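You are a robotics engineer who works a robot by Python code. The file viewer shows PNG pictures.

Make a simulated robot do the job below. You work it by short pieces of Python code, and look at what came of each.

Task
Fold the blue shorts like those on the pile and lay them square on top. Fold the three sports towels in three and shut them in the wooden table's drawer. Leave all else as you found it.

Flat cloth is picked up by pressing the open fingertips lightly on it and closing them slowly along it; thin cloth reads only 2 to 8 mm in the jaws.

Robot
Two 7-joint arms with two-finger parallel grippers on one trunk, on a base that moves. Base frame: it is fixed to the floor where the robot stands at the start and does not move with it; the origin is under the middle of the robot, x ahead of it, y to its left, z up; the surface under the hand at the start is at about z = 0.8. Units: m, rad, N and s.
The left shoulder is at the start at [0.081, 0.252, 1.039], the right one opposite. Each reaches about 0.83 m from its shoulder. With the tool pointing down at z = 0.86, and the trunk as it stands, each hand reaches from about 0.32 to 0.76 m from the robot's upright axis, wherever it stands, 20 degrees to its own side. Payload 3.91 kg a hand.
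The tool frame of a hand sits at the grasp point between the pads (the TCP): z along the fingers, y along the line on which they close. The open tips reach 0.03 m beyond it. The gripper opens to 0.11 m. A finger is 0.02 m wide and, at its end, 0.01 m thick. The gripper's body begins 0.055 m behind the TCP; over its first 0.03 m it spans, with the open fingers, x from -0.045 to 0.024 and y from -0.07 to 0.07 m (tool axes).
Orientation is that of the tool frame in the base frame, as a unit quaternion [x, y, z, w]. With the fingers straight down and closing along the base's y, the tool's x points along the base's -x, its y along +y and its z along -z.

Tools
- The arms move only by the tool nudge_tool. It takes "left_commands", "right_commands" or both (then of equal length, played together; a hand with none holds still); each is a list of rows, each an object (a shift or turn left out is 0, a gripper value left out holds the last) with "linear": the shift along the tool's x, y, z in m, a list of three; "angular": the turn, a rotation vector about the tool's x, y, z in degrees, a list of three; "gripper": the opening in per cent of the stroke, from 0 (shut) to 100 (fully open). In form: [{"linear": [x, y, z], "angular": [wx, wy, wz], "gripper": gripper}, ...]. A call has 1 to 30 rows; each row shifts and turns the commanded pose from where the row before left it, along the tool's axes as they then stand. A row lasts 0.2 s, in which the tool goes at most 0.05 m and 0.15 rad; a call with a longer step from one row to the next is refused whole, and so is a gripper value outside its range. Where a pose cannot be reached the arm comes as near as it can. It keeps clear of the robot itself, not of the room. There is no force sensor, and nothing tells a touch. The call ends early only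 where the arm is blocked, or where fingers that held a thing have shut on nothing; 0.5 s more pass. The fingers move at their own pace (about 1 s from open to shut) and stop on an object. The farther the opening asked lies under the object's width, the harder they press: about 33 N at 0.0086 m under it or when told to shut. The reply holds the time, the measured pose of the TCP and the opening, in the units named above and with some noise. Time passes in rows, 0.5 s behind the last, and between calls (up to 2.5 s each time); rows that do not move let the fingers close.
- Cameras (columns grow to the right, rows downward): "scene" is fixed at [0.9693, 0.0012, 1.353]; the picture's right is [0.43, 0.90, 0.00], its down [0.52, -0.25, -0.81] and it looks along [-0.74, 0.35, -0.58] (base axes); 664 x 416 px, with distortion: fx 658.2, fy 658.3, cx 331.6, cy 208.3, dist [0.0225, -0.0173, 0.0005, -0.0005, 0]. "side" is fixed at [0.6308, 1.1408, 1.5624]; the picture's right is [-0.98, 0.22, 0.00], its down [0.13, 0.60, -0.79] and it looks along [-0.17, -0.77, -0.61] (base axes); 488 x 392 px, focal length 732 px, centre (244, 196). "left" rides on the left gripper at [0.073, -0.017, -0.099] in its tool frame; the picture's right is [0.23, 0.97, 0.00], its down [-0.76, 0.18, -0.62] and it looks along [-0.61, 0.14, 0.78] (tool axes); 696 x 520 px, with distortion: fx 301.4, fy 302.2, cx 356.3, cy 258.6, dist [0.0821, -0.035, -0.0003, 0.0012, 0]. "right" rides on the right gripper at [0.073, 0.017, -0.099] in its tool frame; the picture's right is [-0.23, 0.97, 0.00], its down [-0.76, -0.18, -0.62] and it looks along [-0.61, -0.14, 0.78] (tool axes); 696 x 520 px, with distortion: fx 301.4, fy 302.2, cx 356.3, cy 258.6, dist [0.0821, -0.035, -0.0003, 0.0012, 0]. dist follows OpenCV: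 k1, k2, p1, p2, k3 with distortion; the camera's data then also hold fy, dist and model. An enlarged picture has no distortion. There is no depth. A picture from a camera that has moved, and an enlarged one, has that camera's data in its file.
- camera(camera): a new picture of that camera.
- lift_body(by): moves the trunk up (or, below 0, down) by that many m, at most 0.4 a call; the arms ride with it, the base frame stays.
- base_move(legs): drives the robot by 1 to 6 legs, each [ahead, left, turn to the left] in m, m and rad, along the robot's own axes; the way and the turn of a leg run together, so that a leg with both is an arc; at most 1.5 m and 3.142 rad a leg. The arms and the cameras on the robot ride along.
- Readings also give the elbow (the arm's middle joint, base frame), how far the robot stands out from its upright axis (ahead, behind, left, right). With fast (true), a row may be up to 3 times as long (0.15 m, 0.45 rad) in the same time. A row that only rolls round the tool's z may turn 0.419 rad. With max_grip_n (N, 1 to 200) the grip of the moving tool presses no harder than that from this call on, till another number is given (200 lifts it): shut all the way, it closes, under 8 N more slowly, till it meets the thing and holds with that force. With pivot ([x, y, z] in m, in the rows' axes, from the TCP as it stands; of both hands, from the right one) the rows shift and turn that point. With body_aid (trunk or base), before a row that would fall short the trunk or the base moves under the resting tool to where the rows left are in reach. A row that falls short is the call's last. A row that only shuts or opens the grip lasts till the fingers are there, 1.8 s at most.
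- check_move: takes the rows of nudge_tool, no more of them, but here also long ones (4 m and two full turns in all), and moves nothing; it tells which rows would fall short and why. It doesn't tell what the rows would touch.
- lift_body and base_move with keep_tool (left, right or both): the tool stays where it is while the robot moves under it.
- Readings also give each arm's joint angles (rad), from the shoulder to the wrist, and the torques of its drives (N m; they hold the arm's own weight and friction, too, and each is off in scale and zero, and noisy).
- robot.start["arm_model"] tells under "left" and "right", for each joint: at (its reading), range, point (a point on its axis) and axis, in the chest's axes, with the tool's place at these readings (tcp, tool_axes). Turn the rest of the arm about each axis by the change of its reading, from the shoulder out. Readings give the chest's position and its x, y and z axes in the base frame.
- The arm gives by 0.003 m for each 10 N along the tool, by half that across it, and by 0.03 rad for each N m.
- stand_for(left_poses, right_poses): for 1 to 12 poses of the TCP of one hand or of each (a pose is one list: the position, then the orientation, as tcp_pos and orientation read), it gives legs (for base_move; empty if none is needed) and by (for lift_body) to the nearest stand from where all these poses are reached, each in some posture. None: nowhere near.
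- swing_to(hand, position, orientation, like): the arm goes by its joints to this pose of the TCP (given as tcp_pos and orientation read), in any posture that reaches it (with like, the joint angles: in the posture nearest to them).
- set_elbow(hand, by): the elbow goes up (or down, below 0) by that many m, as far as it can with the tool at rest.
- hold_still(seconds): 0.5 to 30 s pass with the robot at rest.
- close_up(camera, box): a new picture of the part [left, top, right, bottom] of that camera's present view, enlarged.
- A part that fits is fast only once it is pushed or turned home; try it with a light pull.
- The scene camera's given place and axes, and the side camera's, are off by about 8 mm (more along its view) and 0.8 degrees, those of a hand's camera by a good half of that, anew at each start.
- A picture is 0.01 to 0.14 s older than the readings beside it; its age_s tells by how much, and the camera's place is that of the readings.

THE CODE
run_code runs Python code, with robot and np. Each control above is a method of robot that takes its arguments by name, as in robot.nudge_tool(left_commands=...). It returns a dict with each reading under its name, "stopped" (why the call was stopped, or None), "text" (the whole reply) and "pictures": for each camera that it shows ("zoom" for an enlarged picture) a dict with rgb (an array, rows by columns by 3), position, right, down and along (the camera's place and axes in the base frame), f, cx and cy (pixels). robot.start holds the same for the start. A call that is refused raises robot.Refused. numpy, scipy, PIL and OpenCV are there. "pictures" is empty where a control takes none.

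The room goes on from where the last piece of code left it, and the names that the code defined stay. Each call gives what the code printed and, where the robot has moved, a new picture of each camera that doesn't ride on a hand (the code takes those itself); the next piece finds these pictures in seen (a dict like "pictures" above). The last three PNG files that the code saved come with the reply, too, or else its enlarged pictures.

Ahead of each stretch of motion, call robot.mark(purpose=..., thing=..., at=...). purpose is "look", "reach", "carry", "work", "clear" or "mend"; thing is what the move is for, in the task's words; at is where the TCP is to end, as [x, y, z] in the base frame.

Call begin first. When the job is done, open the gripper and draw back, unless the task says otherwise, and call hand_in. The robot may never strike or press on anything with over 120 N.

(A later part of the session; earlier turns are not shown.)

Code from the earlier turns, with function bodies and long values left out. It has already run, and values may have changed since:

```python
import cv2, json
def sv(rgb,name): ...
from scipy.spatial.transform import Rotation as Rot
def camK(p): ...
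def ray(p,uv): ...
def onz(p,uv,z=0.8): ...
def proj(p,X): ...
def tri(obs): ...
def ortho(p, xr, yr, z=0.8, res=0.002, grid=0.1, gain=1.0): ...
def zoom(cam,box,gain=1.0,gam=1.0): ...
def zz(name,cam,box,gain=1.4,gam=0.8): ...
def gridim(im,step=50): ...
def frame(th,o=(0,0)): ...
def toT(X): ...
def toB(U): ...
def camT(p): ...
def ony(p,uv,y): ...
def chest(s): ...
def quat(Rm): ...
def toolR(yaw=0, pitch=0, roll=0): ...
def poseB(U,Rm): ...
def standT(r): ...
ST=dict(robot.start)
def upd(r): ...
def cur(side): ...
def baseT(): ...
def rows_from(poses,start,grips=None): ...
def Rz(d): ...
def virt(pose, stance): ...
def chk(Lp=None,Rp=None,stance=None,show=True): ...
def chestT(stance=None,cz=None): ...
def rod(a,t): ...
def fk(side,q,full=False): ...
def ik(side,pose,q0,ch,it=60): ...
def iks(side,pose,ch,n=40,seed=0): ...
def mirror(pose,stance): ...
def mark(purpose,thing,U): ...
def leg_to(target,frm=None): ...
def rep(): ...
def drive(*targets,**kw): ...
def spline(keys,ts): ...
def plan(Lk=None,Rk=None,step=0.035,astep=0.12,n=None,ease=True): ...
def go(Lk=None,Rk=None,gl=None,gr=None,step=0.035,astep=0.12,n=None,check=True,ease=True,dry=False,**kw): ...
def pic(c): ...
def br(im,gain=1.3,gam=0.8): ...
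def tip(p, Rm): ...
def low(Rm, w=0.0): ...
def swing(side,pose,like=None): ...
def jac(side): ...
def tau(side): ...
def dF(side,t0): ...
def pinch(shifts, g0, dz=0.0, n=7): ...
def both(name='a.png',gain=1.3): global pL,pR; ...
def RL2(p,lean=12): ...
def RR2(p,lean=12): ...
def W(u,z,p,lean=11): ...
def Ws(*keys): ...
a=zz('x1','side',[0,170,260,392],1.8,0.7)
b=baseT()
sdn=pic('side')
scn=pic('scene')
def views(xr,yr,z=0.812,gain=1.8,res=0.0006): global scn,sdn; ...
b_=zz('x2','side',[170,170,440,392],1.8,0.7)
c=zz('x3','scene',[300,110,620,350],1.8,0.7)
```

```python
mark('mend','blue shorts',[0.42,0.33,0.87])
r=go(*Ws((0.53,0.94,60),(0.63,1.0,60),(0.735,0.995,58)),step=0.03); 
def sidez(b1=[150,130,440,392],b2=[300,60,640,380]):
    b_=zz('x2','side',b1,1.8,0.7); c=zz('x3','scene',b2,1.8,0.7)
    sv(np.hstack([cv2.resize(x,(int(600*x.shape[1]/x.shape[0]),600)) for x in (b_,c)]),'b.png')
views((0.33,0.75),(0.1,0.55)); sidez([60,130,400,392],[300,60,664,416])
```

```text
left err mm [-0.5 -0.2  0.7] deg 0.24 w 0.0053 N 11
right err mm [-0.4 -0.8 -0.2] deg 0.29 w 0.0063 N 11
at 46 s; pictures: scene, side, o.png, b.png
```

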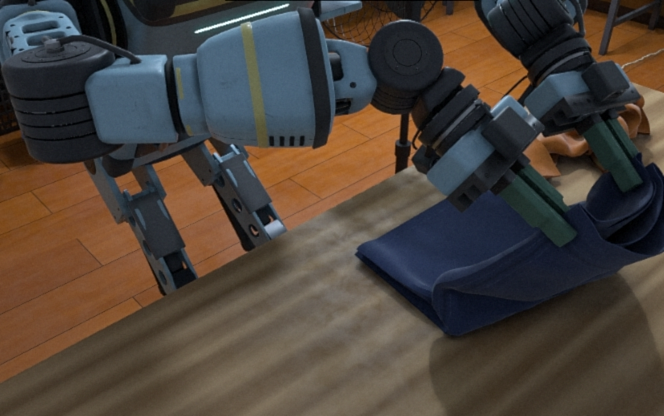

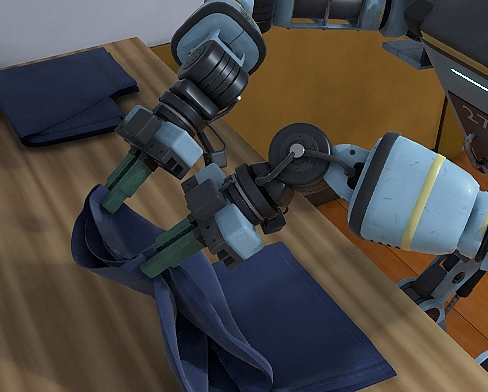

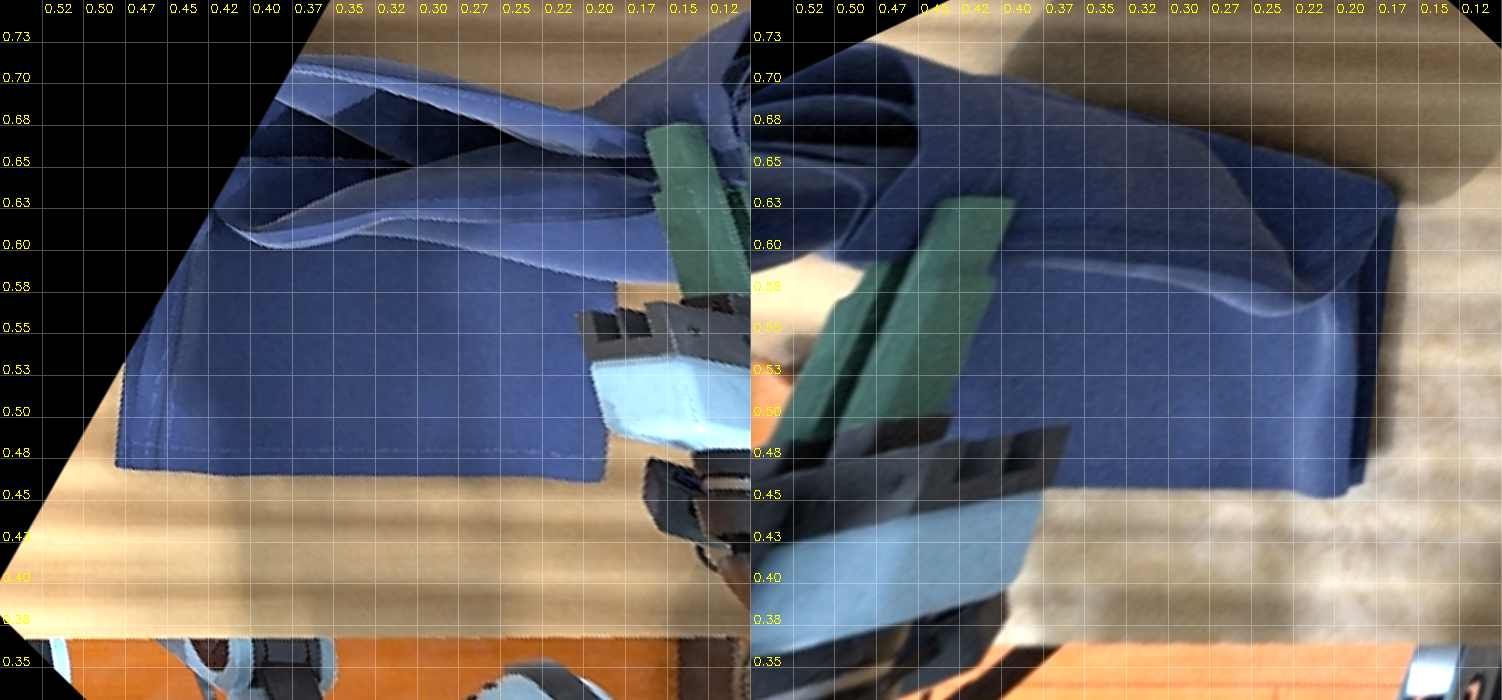

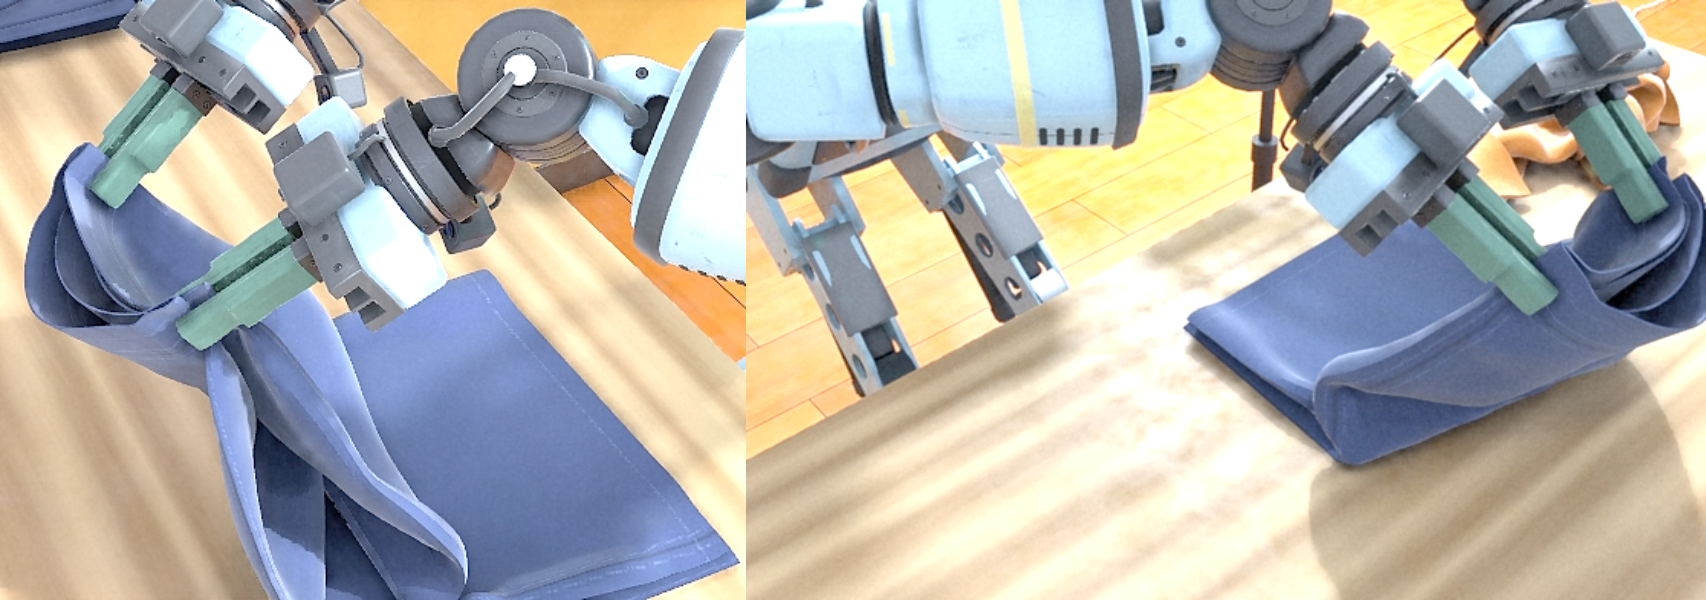

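```python
k=[(0.80,1.0,58),(0.835,0.965,58),(0.835,0.925,58)]
go(*Ws(*k),dry=True)
r=go(*Ws(*k),step=0.02)
views((0.33,0.9),(0.1,0.55),res=0.0008); sidez([0,130,400,392],[300,100,664,416])
```

```text
CHECK 5 every row is in reach
left err mm [-0.2 -0.2 -0.2] deg 0.06 w 0.0053 N 8
right err mm [-0.5 -0.1 -0.1] deg 0.31 w 0.0063 N 8
at 48 s; pictures: scene, side, o.png, b.png
```

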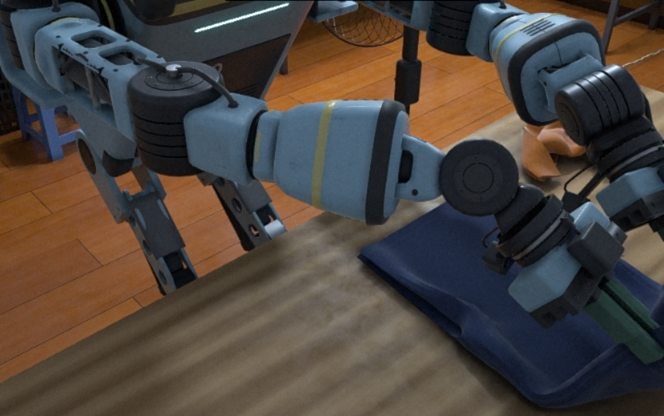

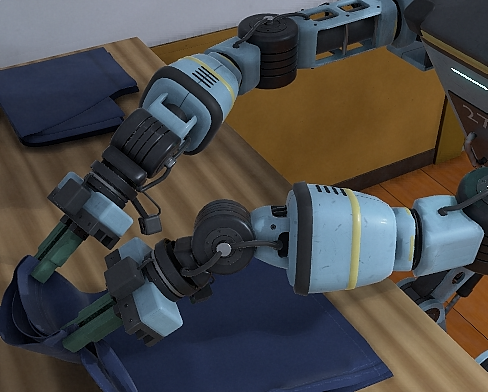

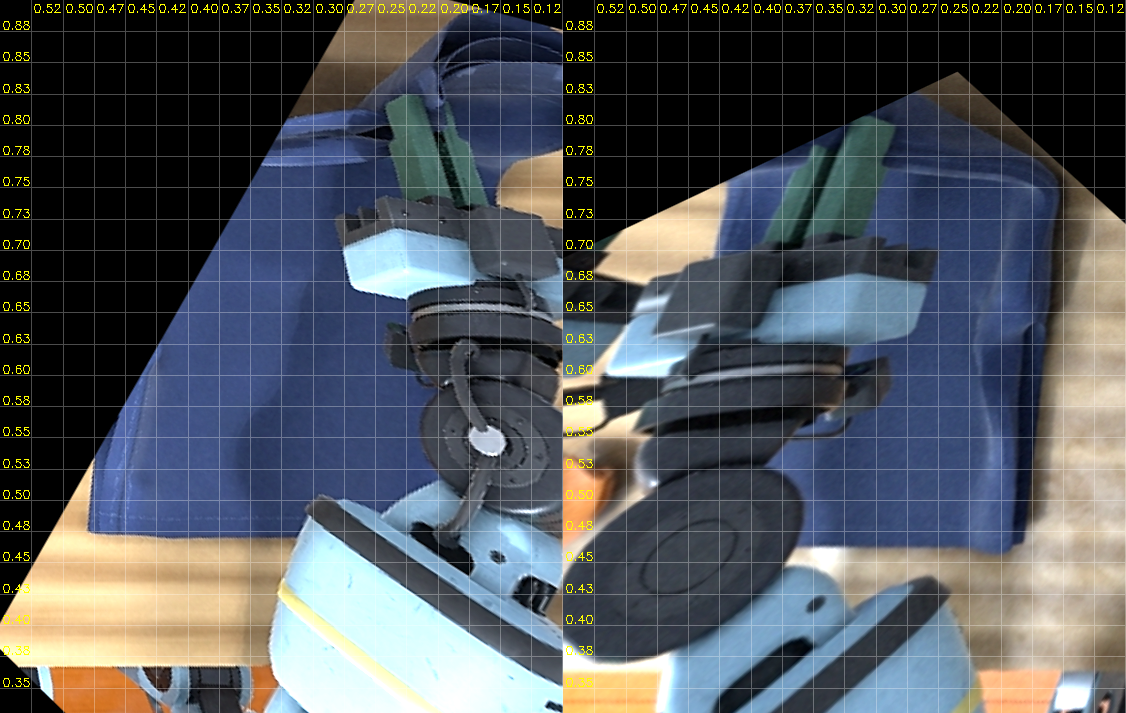

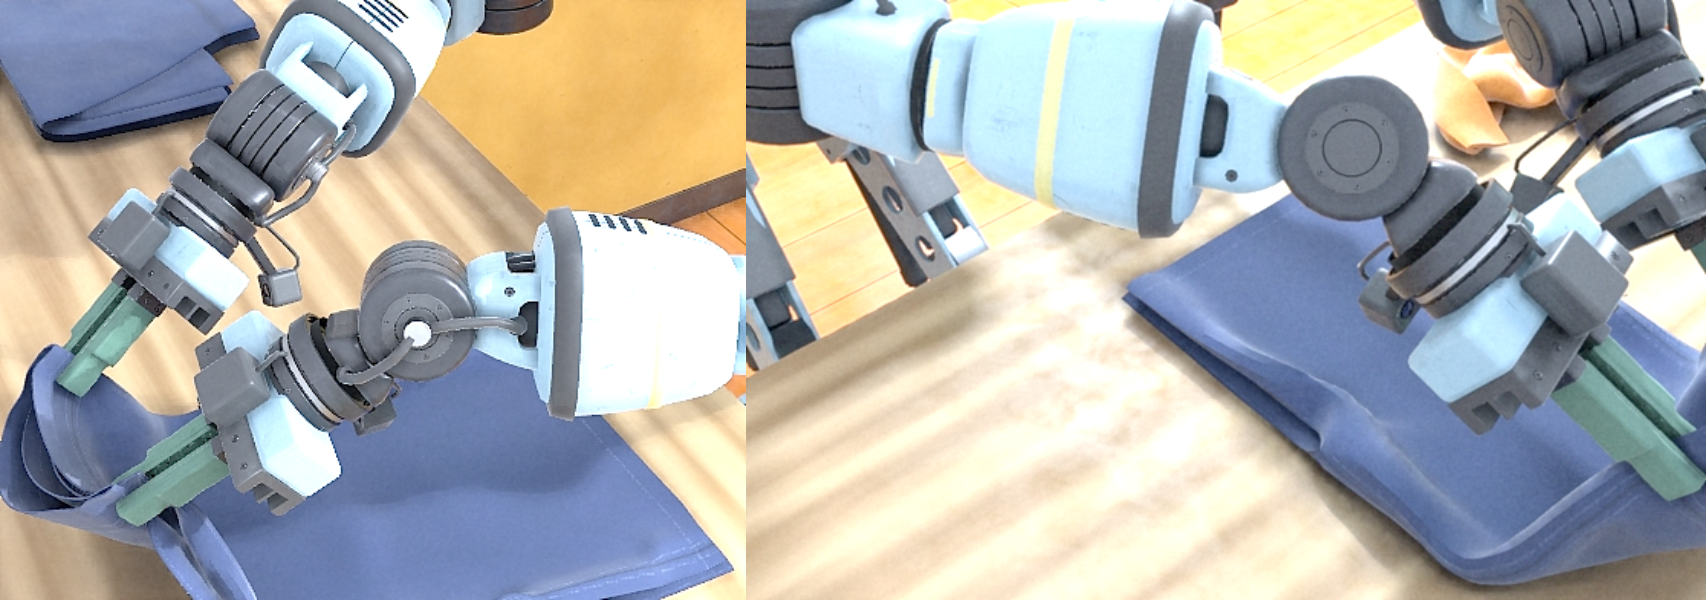

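```python
r=go(*Ws((0.75,0.945,60),(0.62,0.945,60),(0.53,0.915,60),(0.495,0.885,60)),step=0.02)
views((0.33,0.75),(0.1,0.55)); sidez([130,150,420,392],[300,110,640,380])
```

```text
left err mm [-0.2  0.2  0.4] deg 0.11 w 0.0053 N 18
right err mm [-0.2 -0.1 -0.2] deg 0.33 w 0.0063 N 18
at 52 s; pictures: scene, side, o.png, b.png
```

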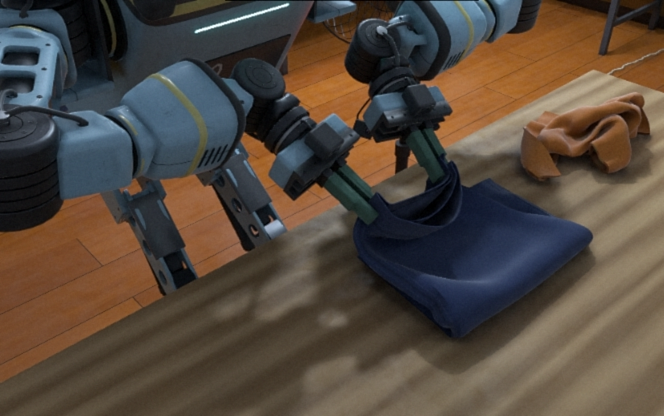

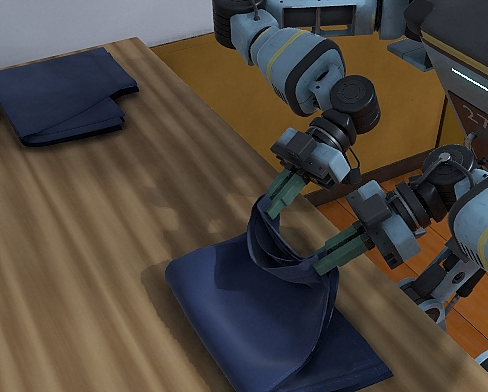

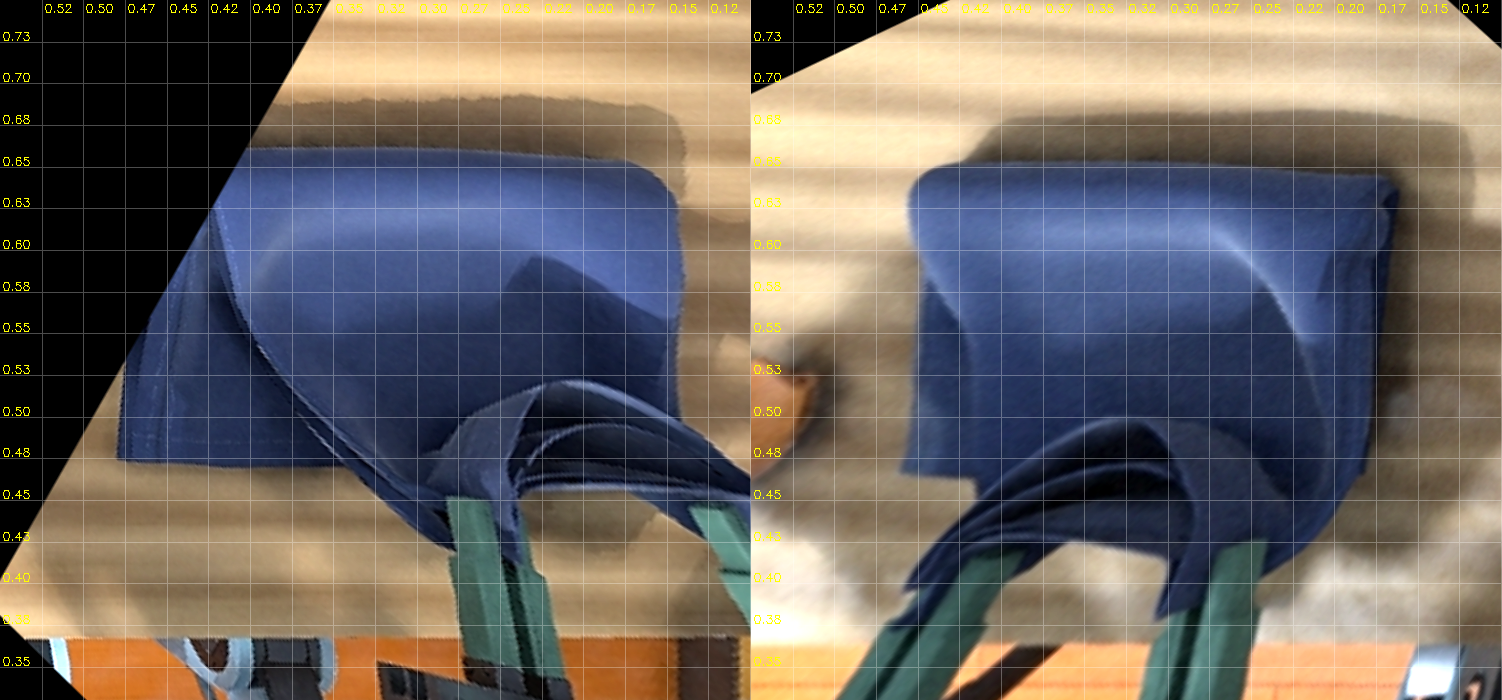

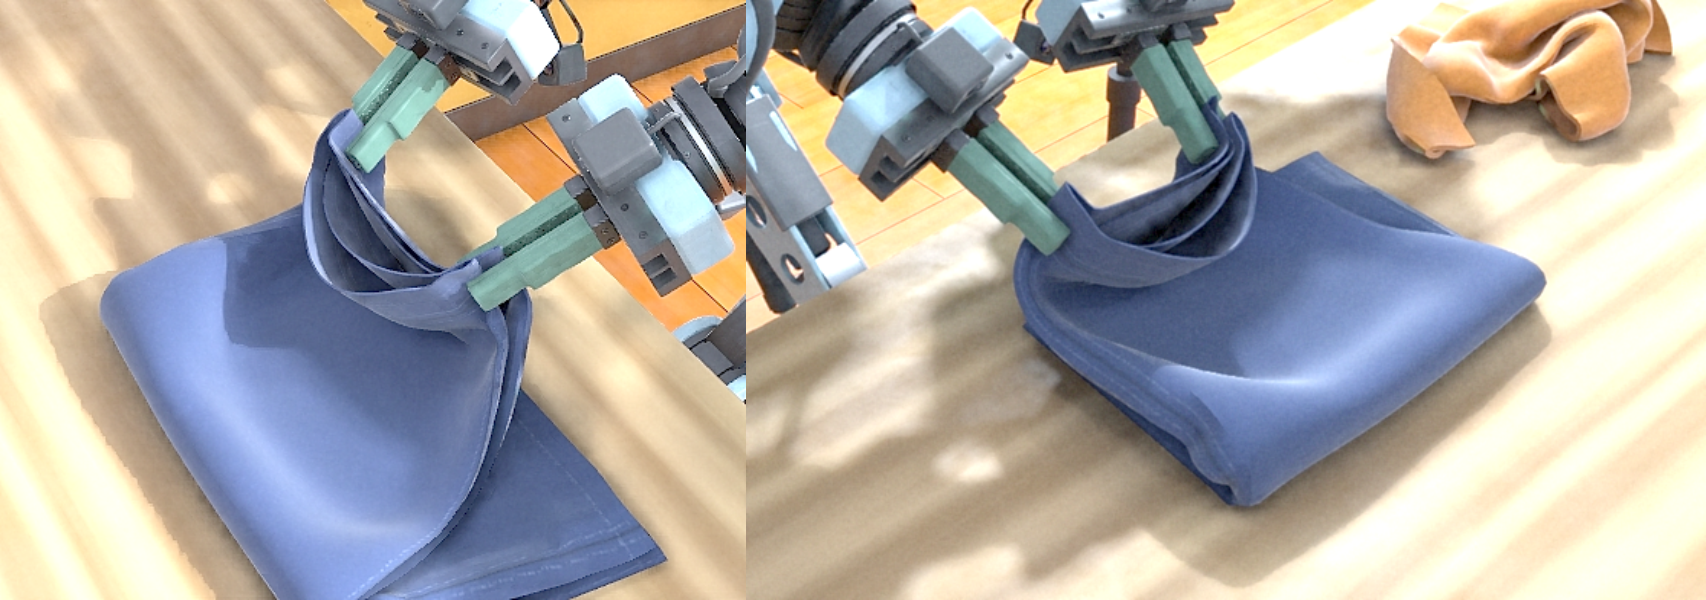

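```python
for k in [[(0.47,0.882,68),(0.452,0.875,72)],[(0.47,0.882,70),(0.448,0.875,78)],[(0.47,0.882,66),(0.455,0.875,68),(0.40,0.85,50),(0.365,0.86,35),(0.40,0.95,30)]]:
    chk(*Ws(*k))
# across-the-fold grip: closing along u, cameras outward
def RA(side,lean=0,yaw=0): return Rz(yaw)@Rot.from_euler('y',lean,degrees=True).as_matrix()@toolR(-90 if side=='left' else 90)
print(RA('left',15).round(2),RA('right',15).round(2))
sP=tuple(baseT()); 
for sD in [(0.19,-0.05,-35),(0.19,-0.08,-30),(0.17,-0.10,-25)]:
    keys=[(0.62,0.92,10,0,sP),(0.63,0.81,12,0,sP),(0.58,1.10,0,0,sP),(0.50,1.12,5,-0.729,sD),(0.60,0.98,10,-0.729,sD),(0.70,0.845,20,-0.729,sD)]
    Lp=[tip([u,0.41+dv,z],RA('left',l)) for u,z,l,dv,s in keys]; Rp=[tip([u,0.21+dv,z],RA('right',l)) for u,z,l,dv,s in keys]
    print(sD); chk(Lp,Rp,[k[-1] for k in keys])
    for side,ps in (('left',Lp),('right',Rp)):
        q=ST[side+'_joint angles']
        for p,k in zip(ps,keys):
            q,e,pts=ik(side,p,q,chestT(k[-1])); print(side,q.round(2),round(e,4),pts[3].round(2),pts[5].round(2))
```

```text
every row is in reach
every row is in reach
left hand would fall short: row 3, 4 (row 3: joint 4 at its end (1 is at the shoulder); short by 0.01 m and 0.052 rad; another posture of the arm reaches the last pose; with body_aid the robot looks for a place from which the rows are in reach)
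right hand would fall short: row 3, 4 (row 3: joint 4 at its end (1 is at the shoulder); short by 0.028 m and 0.157 rad; another posture of the arm reaches the last pose; with body_aid the robot looks for a place from which the rows are in reach)
[[-0.    0.97 -0.26]
 [ 1.    0.    0.  ]
 [ 0.   -0.26 -0.97]] [[-0.   -0.97 -0.26]
 [-1.    0.    0.  ]
 [ 0.    0.26 -0.97]]
(0.19, -0.05, -35)
left hand would fall short: row 2, 4, 5 (row 2: the arm is stretched; short by 0.037 m and 0.017 rad; another posture of the arm reaches the last pose; with body_aid the robot looks for a place from which the rows are in reach)
right hand would fall short: row 1, 2, 3, 4, 5, 6 (row 1: joint 7 at its end (1 is at the shoulder); short by 0.07 m and 0.768 rad; no clear posture reaches the last pose from here; it does with the base 0.1 m ahead and 0.0 to the left and the trunk moved by -0.15; with body_aid the robot looks for a place from which the rows are in reach)
left [ 2.36  0.01 -1.82  0.4   1.94 -1.82 -1.2 ] 0.0002 [0.36 0.49 1.1 ] [0.66 0.41 1.14]
left [ 2.14 -0.13 -1.86  0.09  1.9  -1.74 -1.36] 0.0086 [0.36 0.44 1.03] [0.67 0.41 1.03]
left [ 2.64 -0.16 -2.54  0.06  2.64 -1.98 -1.37] 0.0255 [0.33 0.45 1.17] [0.6  0.41 1.32]
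left [ 2.77 -0.37 -2.54  0.06  2.83 -1.98 -0.38] 0.1904 [ 0.53 -0.15  1.2 ] [ 0.66 -0.37  1.37]
left [ 2.46 -0.37 -2.54  0.06  2.83 -1.98 -0.48] 0.1179 [ 0.56 -0.17  1.11] [ 0.73 -0.42  1.21]
left [ 2.23 -0.37 -2.54  0.06  2.73 -1.98 -0.56] 0.1044 [ 0.57 -0.18  1.04] [ 0.74 -0.43  1.07]
right [ 2.25  0.44 -1.44  1.45 -1.33  1.66 -2.97] 0.2189 [ 0.36 -0.1   1.08] [0.54 0.14 1.13]
right [ 1.94  0.67 -1.44  1.27 -1.39  1.68 -2.97] 0.4092 [ 0.32 -0.17  0.99] [ 0.59 -0.02  0.96]
right [ 2.39  0.25 -1.13  1.51 -1.44  1.98 -2.97] 0.1791 [ 0.36 -0.04  1.13] [0.44 0.21 1.28]
right [ 2.49  0.5  -1.    2.   -0.91  1.98 -2.97] 0.2815 [ 0.26 -0.58  1.16] [ 0.39 -0.35  1.32]
right [ 2.4   0.35 -1.29  1.88 -1.2   1.98 -2.97] 0.3156 [ 0.31 -0.55  1.13] [ 0.5  -0.32  1.22]
right [ 2.2   0.18 -1.47  1.62 -1.39  1.98 -2.97] 0.4037 [ 0.36 -0.52  1.06] [ 0.59 -0.31  1.09]
(0.19, -0.08, -30)
left hand would fall short: row 2, 4, 5 (row 2: the arm is stretched; short by 0.037 m and 0.017 rad; another posture of the arm reaches the last pose; with body_aid the robot looks for a place from which the rows are in reach)
right hand would fall short: row 1, 2, 3, 4, 5, 6 (row 1: joint 7 at its end (1 is at the shoulder); short by 0.07 m and 0.768 rad; no clear posture reaches the last pose from here; it does with the base 0.1 m ahead and 0.0 to the left; it does with the tool turned by [0.384, -0.349, 0.0] rad about the base axes; with body_aid the robot looks for a place from which the rows are in reach)
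left [ 2.36  0.01 -1.82  0.4   1.94 -1.82 -1.2 ] 0.0002 [0.36 0.49 1.1 ] [0.66 0.41 1.14]
left [ 2.14 -0.13 -1.86  0.09  1.9  -1.74 -1.36] 0.0086 [0.36 0.44 1.03] [0.67 0.41 1.03]
left [ 2.64 -0.16 -2.54  0.06  2.64 -1.98 -1.37] 0.0255 [0.33 0.45 1.17] [0.6  0.41 1.32]
left [ 2.79 -0.37 -2.54  0.06  2.83 -1.98 -0.45] 0.2121 [ 0.54 -0.15  1.2 ] [ 0.69 -0.36  1.38]
left [ 2.46 -0.37 -2.54  0.06  2.83 -1.98 -0.55] 0.13 [ 0.57 -0.17  1.11] [ 0.76 -0.4   1.21]
left [ 2.22 -0.37 -2.54  0.06  2.76 -1.98 -0.63] 0.0842 [ 0.58 -0.17  1.04] [ 0.78 -0.41  1.06]
right [ 2.25  0.44 -1.44  1.45 -1.33  1.66 -2.97] 0.2189 [ 0.36 -0.1   1.08] [0.54 0.14 1.13]
right [ 1.94  0.67 -1.44  1.27 -1.39  1.68 -2.97] 0.4092 [ 0.32 -0.17  0.99] [ 0.59 -0.02  0.96]
right [ 2.39  0.25 -1.13  1.51 -1.44  1.98 -2.97] 0.1791 [ 0.36 -0.04  1.13] [0.44 0.21 1.28]
right [ 2.37  0.56 -0.91  2.11 -0.92  1.98 -2.97] 0.2455 [ 0.3  -0.62  1.12] [ 0.4  -0.38  1.29]
right [ 2.4   0.41 -1.28  1.93 -1.16  1.98 -2.97] 0.2842 [ 0.34 -0.58  1.13] [ 0.51 -0.34  1.22]
right [ 2.2   0.31 -1.4   1.71 -1.34  1.98 -2.97] 0.341 [ 0.38 -0.56  1.06] [ 0.59 -0.35  1.12]
(0.17, -0.1, -25)
left hand would fall short: row 2, 4, 5 (row 2: the arm is stretched; short by 0.037 m and 0.017 rad; another posture of the arm reaches the last pose; with body_aid the robot looks for a place from which the rows are in reach)
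right hand would fall short: row 1, 2, 3, 4, 5, 6 (row 1: joint 7 at its end (1 is at the shoulder); short by 0.07 m and 0.768 rad; no clear posture reaches the last pose from here; it does with the base 0.1 m ahead and 0.0 to the left; it does with the tool turned by [0.349, -0.384, 0.0] rad about the base axes; with body_aid the robot looks for a place from which the rows are in reach)
left [ 2.36  0.01 -1.82  0.4   1.94 -1.82 -1.2 ] 0.0002 [0.36 0.49 1.1 ] [0.66 0.41 1.14]
left [ 2.14 -0.13 -1.86  0.09  1.9  -1.74 -1.36] 0.0086 [0.36 0.44 1.03] [0.67 0.41 1.03]
left [ 2.64 -0.16 -2.54  0.06  2.64 -1.98 -1.37] 0.0255 [0.33 0.45 1.17] [0.6  0.41 1.32]
left [ 2.78 -0.37 -2.54  0.06  2.83 -1.98 -0.54] 0.2107 [ 0.53 -0.14  1.2 ] [ 0.69 -0.33  1.38]
left [ 2.46 -0.37 -2.54  0.06  2.83 -1.98 -0.63] 0.1219 [ 0.56 -0.16  1.11] [ 0.76 -0.37  1.2 ]
left [ 2.22 -0.37 -2.54  0.06  2.77 -1.98 -0.71] 0.0634 [ 0.57 -0.16  1.04] [ 0.78 -0.38  1.06]
right [ 2.25  0.44 -1.44  1.45 -1.33  1.66 -2.97] 0.2189 [ 0.36 -0.1   1.08] [0.54 0.14 1.13]
right [ 1.94  0.67 -1.44  1.27 -1.39  1.68 -2.97] 0.4092 [ 0.32 -0.17  0.99] [ 0.59 -0.02  0.96]
right [ 2.39  0.25 -1.13  1.51 -1.44  1.98 -2.97] 0.1791 [ 0.36 -0.04  1.13] [0.44 0.21 1.28]
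right [ 2.39  0.61 -0.93  2.1  -0.91  1.98 -2.97] 0.2285 [ 0.31 -0.63  1.12] [ 0.4  -0.39  1.29]
right [ 2.24  0.5  -1.18  2.03 -1.24  1.98 -2.97] 0.261 [ 0.35 -0.61  1.08] [ 0.49 -0.36  1.19]
right [ 2.23  0.34 -1.43  1.67 -1.34  1.98 -2.97] 0.3285 [ 0.39 -0.57  1.07] [ 0.6  -0.35  1.12]
at 52 s; pictures: scene, side
```

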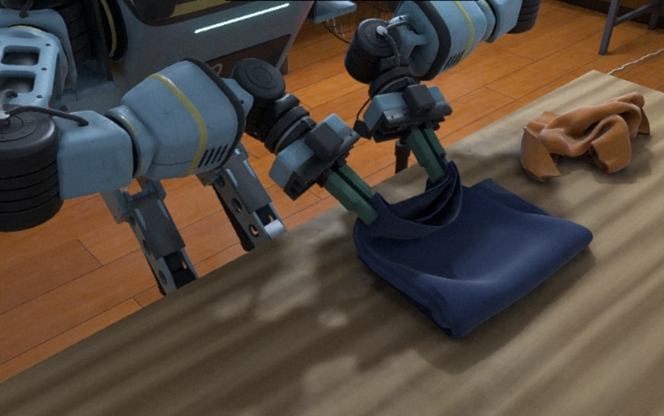

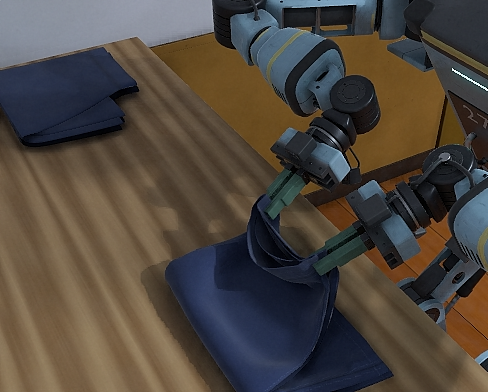

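```python
mark('work','blue shorts',[0.42,0.33,0.88])
r=go(*Ws((0.47,0.882,70),(0.448,0.872,78)),step=0.015,astep=0.08)
sidez([130,150,420,392],[300,110,640,380])
import shutil; shutil.copy('b.png','b0.png')
mark('clear','blue shorts',[0.41,0.36,0.88])
vl,vr=0.345,0.174
r=go(*Ws((0.443,0.868,78)),gl=[20,50],gr=[20,50],n=4)
rep(); views((0.33,0.75),(0.1,0.55)); sidez([130,150,420,392],[300,110,640,380])
```

```text
left err mm [-0.3  0.5  0.7] deg 0.05 w 0.0053 N 4
right err mm [-0.9  1.1  1.4] deg 0.61 w 0.0063 N 4
CHECK 4 right hand would fall short: row 1, 2, 4 (row 1: joint 3, 4, 5 at its end (1 is at the shoulder); short by 0.006 m and 0.0 rad; another posture of the arm reaches the last pose; with body_aid the robot looks for a place from which the rows are in reach)
Traceback (most recent call last):
  File "code38", line 8, in <module>
    r=go(*Ws((0.443,0.868,78)),gl=[20,50],gr=[20,50],n=4)
  File "code14", line 56, in go
    raise RuntimeError('not in reach')
RuntimeError: not in reach
at 54 s; pictures: scene, side, b.png, b0.png
```

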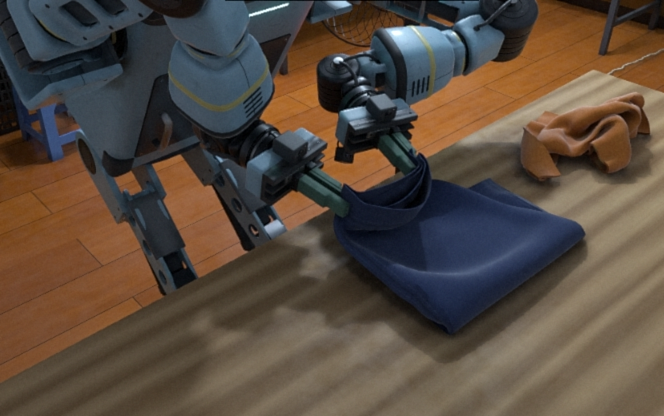

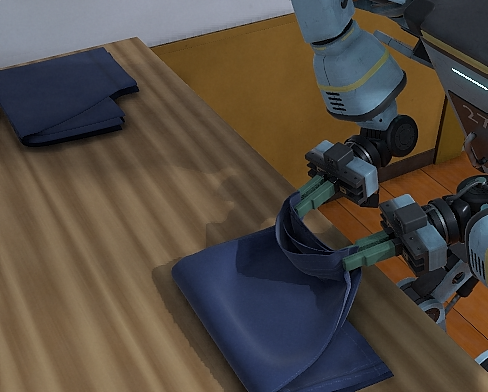

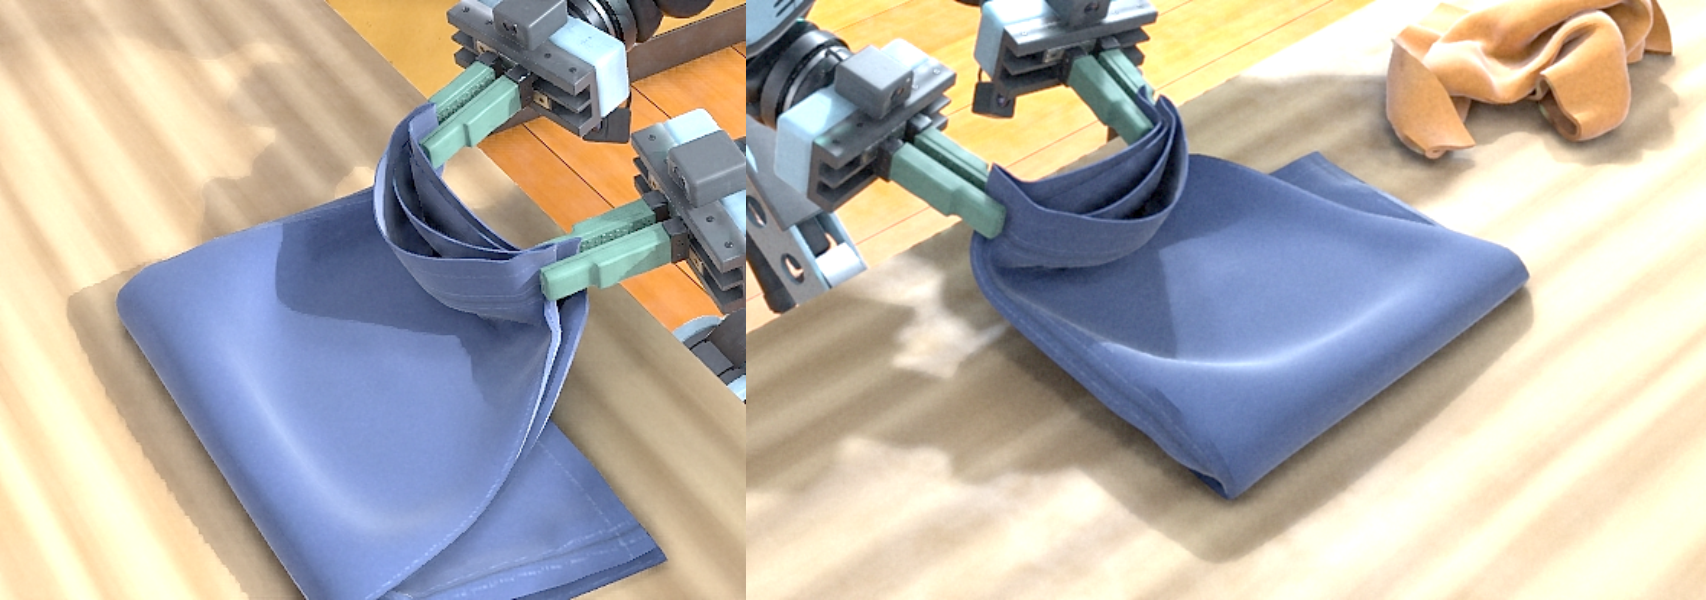

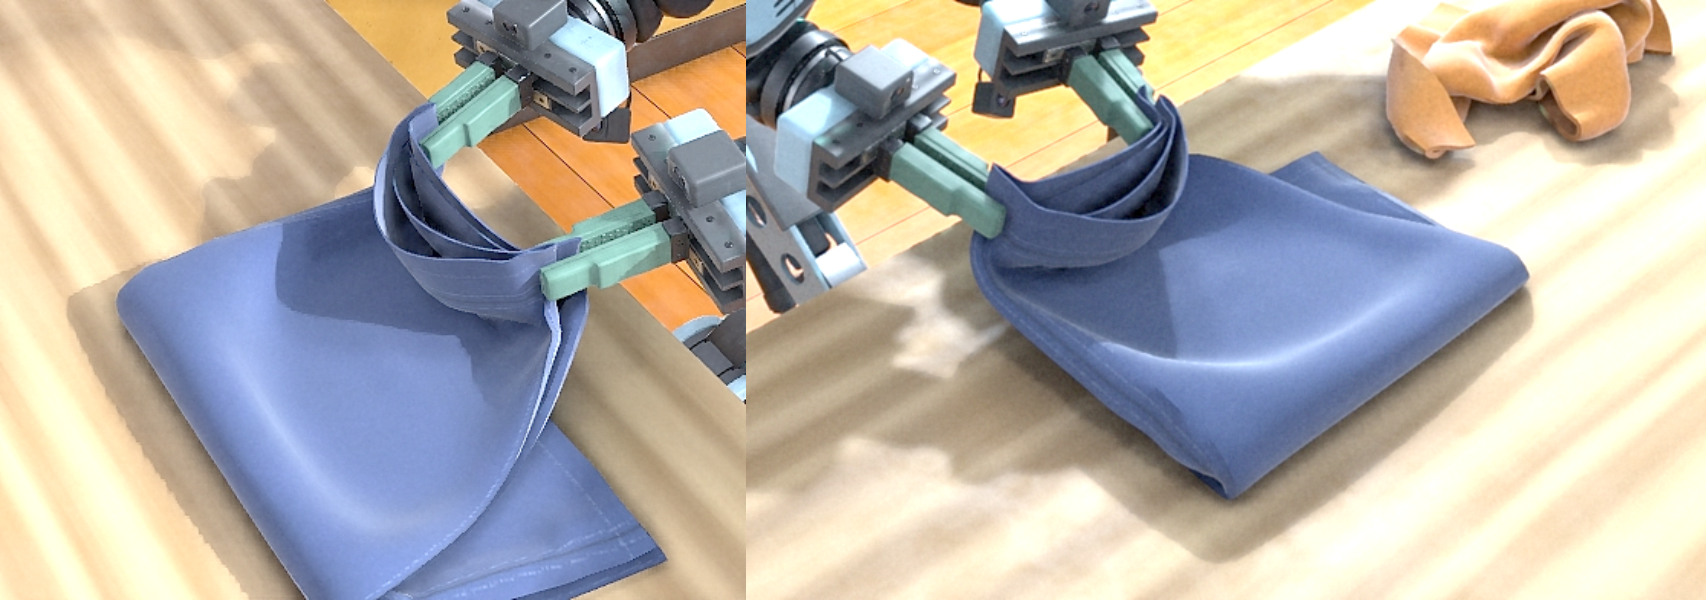

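```python
r=upd(robot.nudge_tool(left_commands=[{'gripper':45},{}],right_commands=[{'gripper':45},{}]))
rep(); views((0.33,0.75),(0.1,0.55)); sidez([130,150,420,392],[300,110,640,380])
```

```text
left [0.419  0.3311 0.8788] z [ 0.96 -0.19 -0.2 ] y [ 0.19  0.98 -0.04] w 0.0497 q [ 1.95  0.52 -1.89  2.44 -0.21 -1.73  1.78] elb [0.33 0.66 0.97]
right [0.4185 0.1894 0.8793] z [ 0.96  0.18 -0.21] y [-0.18  0.98  0.04] w 0.0493 q [ 2.7  -0.07 -2.56  2.46 -2.86  1.74 -0.33] elb [0.34 0.05 1.19]
base [-0.041  0.259  0.991] chest [0.022 0.26  1.052] t 55.0 stopped None
at 56 s; pictures: scene, side, o.png, b.png
```

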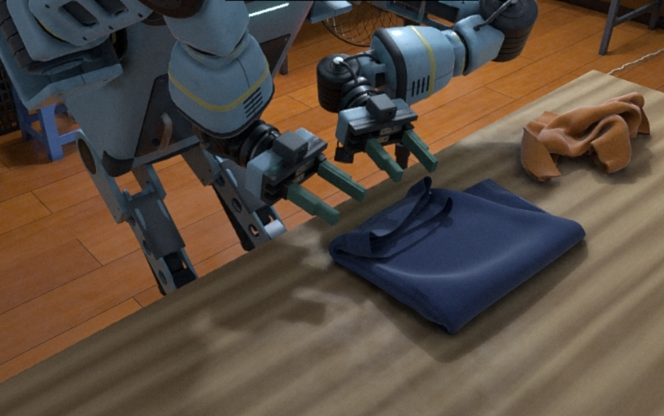

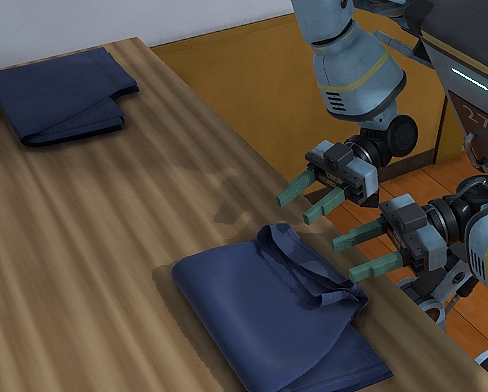

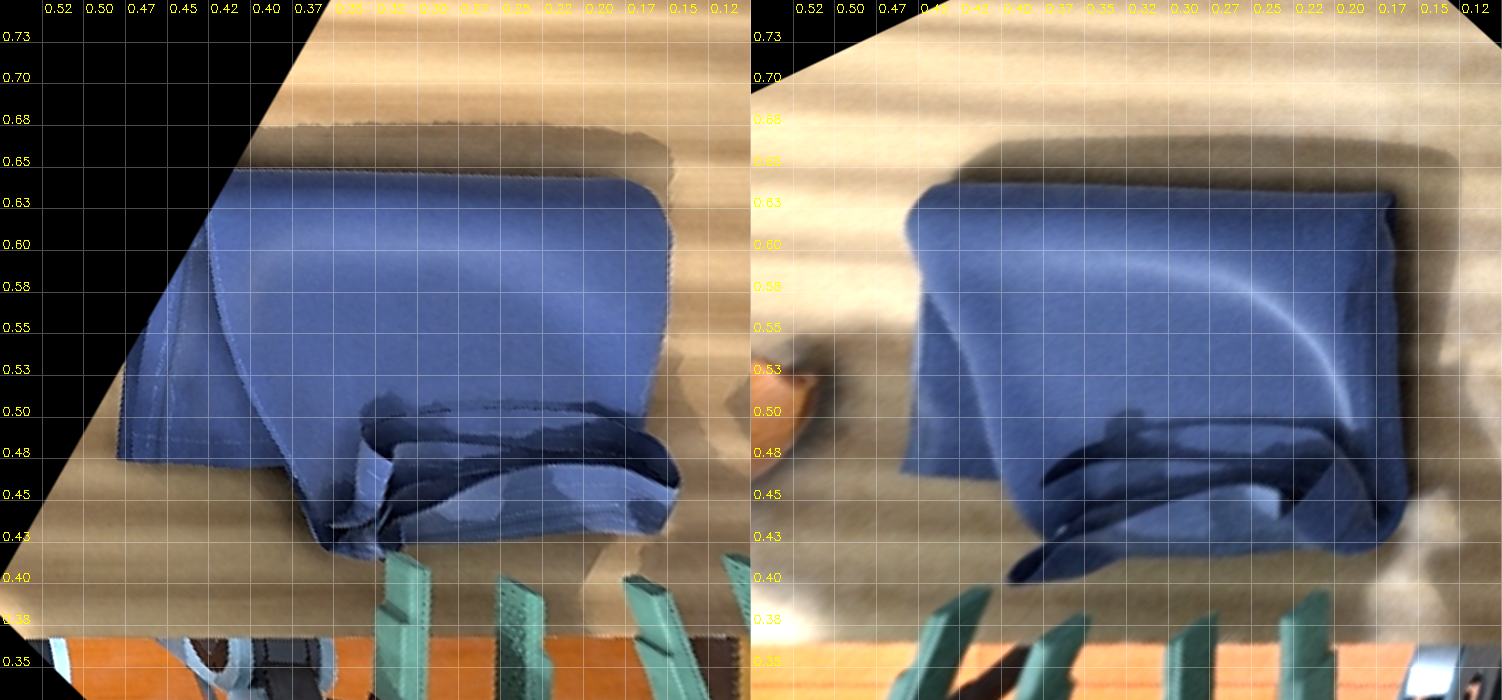

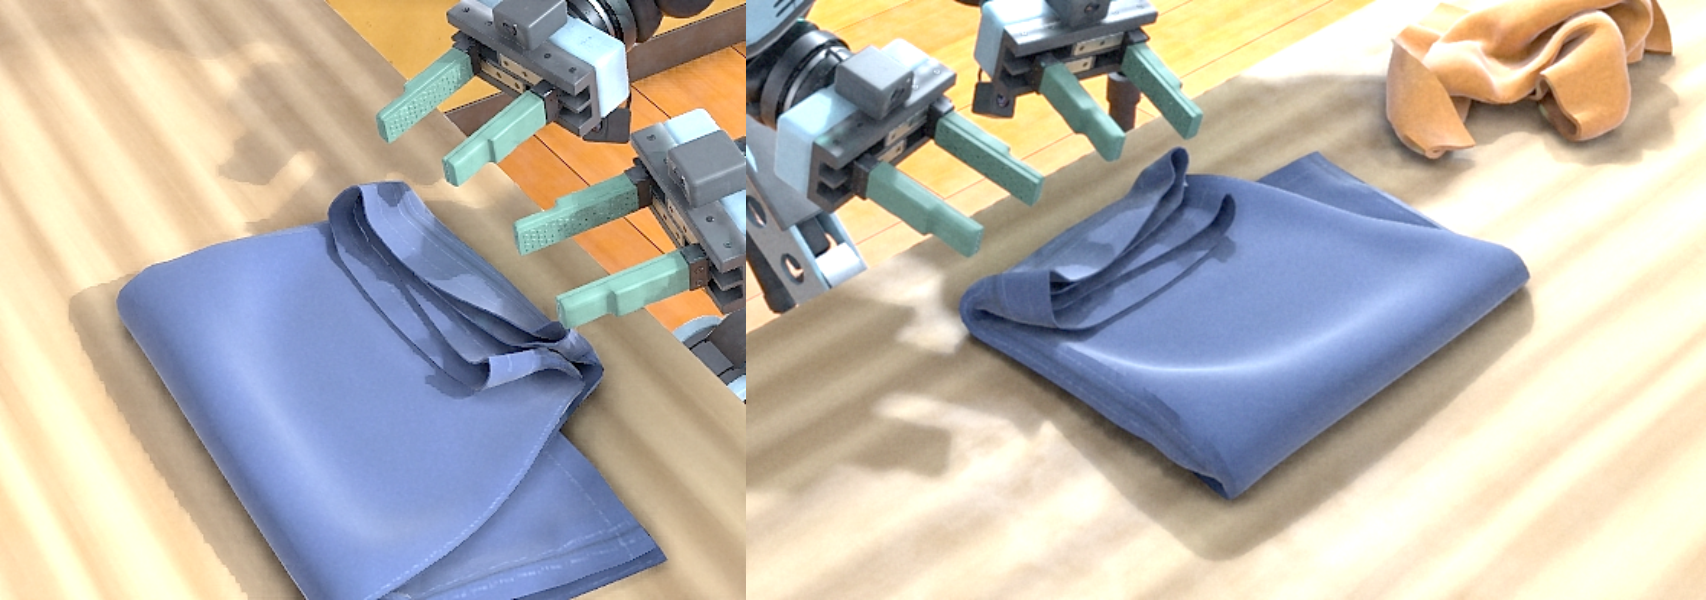

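```python
def RA(side=None,lean=0,yaw=0,roll=0): return Rz(yaw)@Rot.from_euler('y',lean,degrees=True).as_matrix()@Rot.from_euler('x',roll,degrees=True).as_matrix()@toolR(-90)
sP=(0.09,0.29,-8)
qn={'left':[2.2,0.3,-1.5,1.4,1.5,-1.5,-0.5],'right':[2.2,0.3,-1.5,1.4,-1.5,1.5,-0.5]}
for sD in [(0.19,-0.05,-35),(0.17,-0.08,-30),(0.15,-0.12,-25)]:
    keys=[(0.62,0.92,10,0,sP),(0.62,0.81,12,0,sP),(0.57,1.12,-10,0,sP),(0.50,1.12,-5,-0.729,sD),(0.60,0.98,5,-0.729,sD),(0.70,0.845,18,-0.729,sD)]
    Lp=[tip([u,0.405+dv,z],RA('left',l)) for u,z,l,dv,s in keys]; Rp=[tip([u,0.21+dv,z],RA('right',l)) for u,z,l,dv,s in keys]
    print(sD); chk(Lp,Rp,[k[-1] for k in keys])
    for side,ps in (('left',Lp),('right',Rp)):
        q=qn[side]
        for p,k in zip(ps,keys):
            q,e,pts=ik(side,p,q,chestT(k[-1])); print(side,q.round(2),round(e,4),pts[3].round(2),pts[5].round(2))
```

```text
(0.19, -0.05, -35)
left hand would fall short: row 4, 5 (row 4: the arm would meet the robot's body; short by 0.14 m and 0.279 rad; another posture of the arm reaches the last pose; with body_aid the robot looks for a place from which the rows are in reach)
right hand would fall short: row 6 (row 6: the arm is stretched; short by 0.066 m and 0.087 rad; no clear posture reaches the last pose from here; it does with the base 0.1 m ahead and 0.0 to the left; with body_aid the robot looks for a place from which the rows are in reach)
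left [ 2.25  0.65 -1.42  1.64  1.83 -1.84 -0.39] 0.0 [0.51 0.67 1.07] [0.66 0.4  1.14]
left [ 2.08  0.67 -1.51  1.65  1.7  -1.68 -0.44] 0.0003 [0.51 0.67 1.02] [0.67 0.41 1.03]
left [ 2.69  0.65 -1.33  1.74  1.95 -1.97 -0.23] 0.0 [0.47 0.67 1.19] [0.53 0.4  1.34]
left [ 2.8   0.03 -1.42  1.37  2.11 -1.87  0.49] 0.0 [ 0.6  -0.06  1.24] [ 0.48 -0.32  1.34]
left [ 2.48  0.24 -1.54  1.49  1.97 -1.68  0.32] 0.0 [ 0.68 -0.03  1.15] [ 0.62 -0.32  1.2 ]
left [ 2.2   0.29 -1.6   1.15  1.93 -1.6  -0.1 ] 0.0001 [ 0.71 -0.02  1.05] [ 0.77 -0.32  1.05]
right [ 2.3   0.1  -1.5   1.19 -1.32  1.8  -0.59] 0.0002 [ 0.46 -0.02  1.09] [0.66 0.21 1.14]
right [ 2.14  0.1  -1.59  1.19 -1.41  1.66 -0.62] 0.0 [ 0.46 -0.02  1.03] [0.67 0.21 1.03]
right [ 2.66  0.19 -1.32  1.4  -1.28  1.9  -0.4 ] 0.0 [ 0.41 -0.04  1.21] [0.53 0.21 1.34]
right [ 2.65  0.61 -1.4   1.43 -1.22  1.98 -1.24] 0.0 [ 0.22 -0.58  1.18] [ 0.48 -0.52  1.34]
right [ 2.43  0.33 -1.56  1.11 -1.36  1.86 -1.38] 0.0001 [ 0.32 -0.55  1.13] [ 0.62 -0.52  1.2 ]
right [ 2.22 -0.07 -1.67  0.46 -1.48  1.86 -1.65] 0.0488 [ 0.41 -0.45  1.06] [ 0.71 -0.5   1.07]
(0.17, -0.08, -30)
left hand would fall short: row 4, 5 (row 4: the arm would meet the robot's body; short by 0.141 m and 0.244 rad; another posture of the arm reaches the last pose; with body_aid the robot looks for a place from which the rows are in reach)
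right hand would fall short: row 6 (row 6: the arm is stretched; short by 0.048 m and 0.052 rad; no clear posture reaches the last pose from here; it does with the base 0.1 m ahead and 0.0 to the left; it does with the tool turned by [0.384, -0.349, 0.0] rad about the base axes; with body_aid the robot looks for a place from which the rows are in reach)
left [ 2.25  0.65 -1.42  1.64  1.83 -1.84 -0.39] 0.0 [0.51 0.67 1.07] [0.66 0.4  1.14]
left [ 2.08  0.67 -1.51  1.65  1.7  -1.68 -0.44] 0.0003 [0.51 0.67 1.02] [0.67 0.41 1.03]
left [ 2.69  0.65 -1.33  1.74  1.95 -1.97 -0.23] 0.0 [0.47 0.67 1.19] [0.53 0.4  1.34]
left [ 2.79  0.04 -1.41  1.39  2.1  -1.87  0.42] 0.0 [ 0.59 -0.05  1.24] [ 0.48 -0.32  1.34]
left [ 2.48  0.22 -1.53  1.46  1.96 -1.69  0.23] 0.0 [ 0.66 -0.02  1.15] [ 0.62 -0.32  1.2 ]
left [ 2.19  0.22 -1.6   1.05  1.92 -1.64 -0.21] 0.0001 [ 0.67 -0.03  1.05] [ 0.77 -0.32  1.05]
right [ 2.3   0.1  -1.5   1.19 -1.32  1.8  -0.59] 0.0002 [ 0.46 -0.02  1.09] [0.66 0.21 1.14]
right [ 2.14  0.1  -1.59  1.19 -1.41  1.66 -0.62] 0.0 [ 0.46 -0.02  1.03] [0.67 0.21 1.03]
right [ 2.66  0.19 -1.32  1.4  -1.28  1.9  -0.4 ] 0.0 [ 0.41 -0.04  1.21] [0.53 0.21 1.34]
right [ 2.67  0.66 -1.4   1.51 -1.19  1.98 -1.12] 0.0003 [ 0.23 -0.62  1.19] [ 0.48 -0.52  1.34]
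right [ 2.44  0.4  -1.56  1.21 -1.34  1.86 -1.26] 0.0 [ 0.32 -0.58  1.13] [ 0.62 -0.52  1.2 ]
right [ 2.22 -0.04 -1.67  0.46 -1.47  1.86 -1.6 ] 0.0371 [ 0.42 -0.47  1.06] [ 0.73 -0.51  1.07]
(0.15, -0.12, -25)
left hand would fall short: row 4, 5 (row 4: the arm would meet the robot's body; short by 0.133 m and 0.175 rad; another posture of the arm reaches the last pose; with body_aid the robot looks for a place from which the rows are in reach)
right hand would fall short: row 6 (row 6: the arm is stretched; short by 0.031 m and 0.035 rad; no clear posture reaches the last pose from here; it does with the base 0.1 m ahead and 0.0 to the left; it does with the tool turned by [0.367, -0.384, 0.0] rad about the base axes; with body_aid the robot looks for a place from which the rows are in reach)
left [ 2.25  0.65 -1.42  1.64  1.83 -1.84 -0.39] 0.0 [0.51 0.67 1.07] [0.66 0.4  1.14]
left [ 2.08  0.67 -1.51  1.65  1.7  -1.68 -0.44] 0.0003 [0.51 0.67 1.02] [0.67 0.41 1.03]
left [ 2.69  0.65 -1.33  1.74  1.95 -1.97 -0.23] 0.0 [0.47 0.67 1.19] [0.53 0.4  1.34]
left [ 2.78  0.07 -1.39  1.44  2.1  -1.87  0.36] 0.0 [ 0.57 -0.04  1.24] [ 0.48 -0.32  1.34]
left [ 2.47  0.22 -1.52  1.45  1.95 -1.71  0.15] 0.0 [ 0.63 -0.02  1.15] [ 0.62 -0.32  1.2 ]
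left [ 2.19  0.17 -1.6   0.97  1.91 -1.67 -0.31] 0.0001 [ 0.64 -0.04  1.05] [ 0.77 -0.32  1.05]
right [ 2.3   0.1  -1.5   1.19 -1.32  1.8  -0.59] 0.0002 [ 0.46 -0.02  1.09] [0.66 0.21 1.14]
right [ 2.14  0.1  -1.59  1.19 -1.41  1.66 -0.62] 0.0 [ 0.46 -0.02  1.03] [0.67 0.21 1.03]
right [ 2.66  0.19 -1.32  1.4  -1.28  1.9  -0.4 ] 0.0 [ 0.41 -0.04  1.21] [0.53 0.21 1.34]
right [ 2.69  0.69 -1.39  1.59 -1.16  1.98 -0.97] 0.0003 [ 0.25 -0.65  1.19] [ 0.48 -0.52  1.34]
right [ 2.44  0.46 -1.55  1.3  -1.32  1.86 -1.13] 0.0 [ 0.33 -0.62  1.13] [ 0.62 -0.52  1.2 ]
right [ 2.21  0.01 -1.66  0.5  -1.45  1.87 -1.52] 0.0243 [ 0.43 -0.5   1.06] [ 0.74 -0.51  1.06]
at 56 s; pictures: scene, side
```

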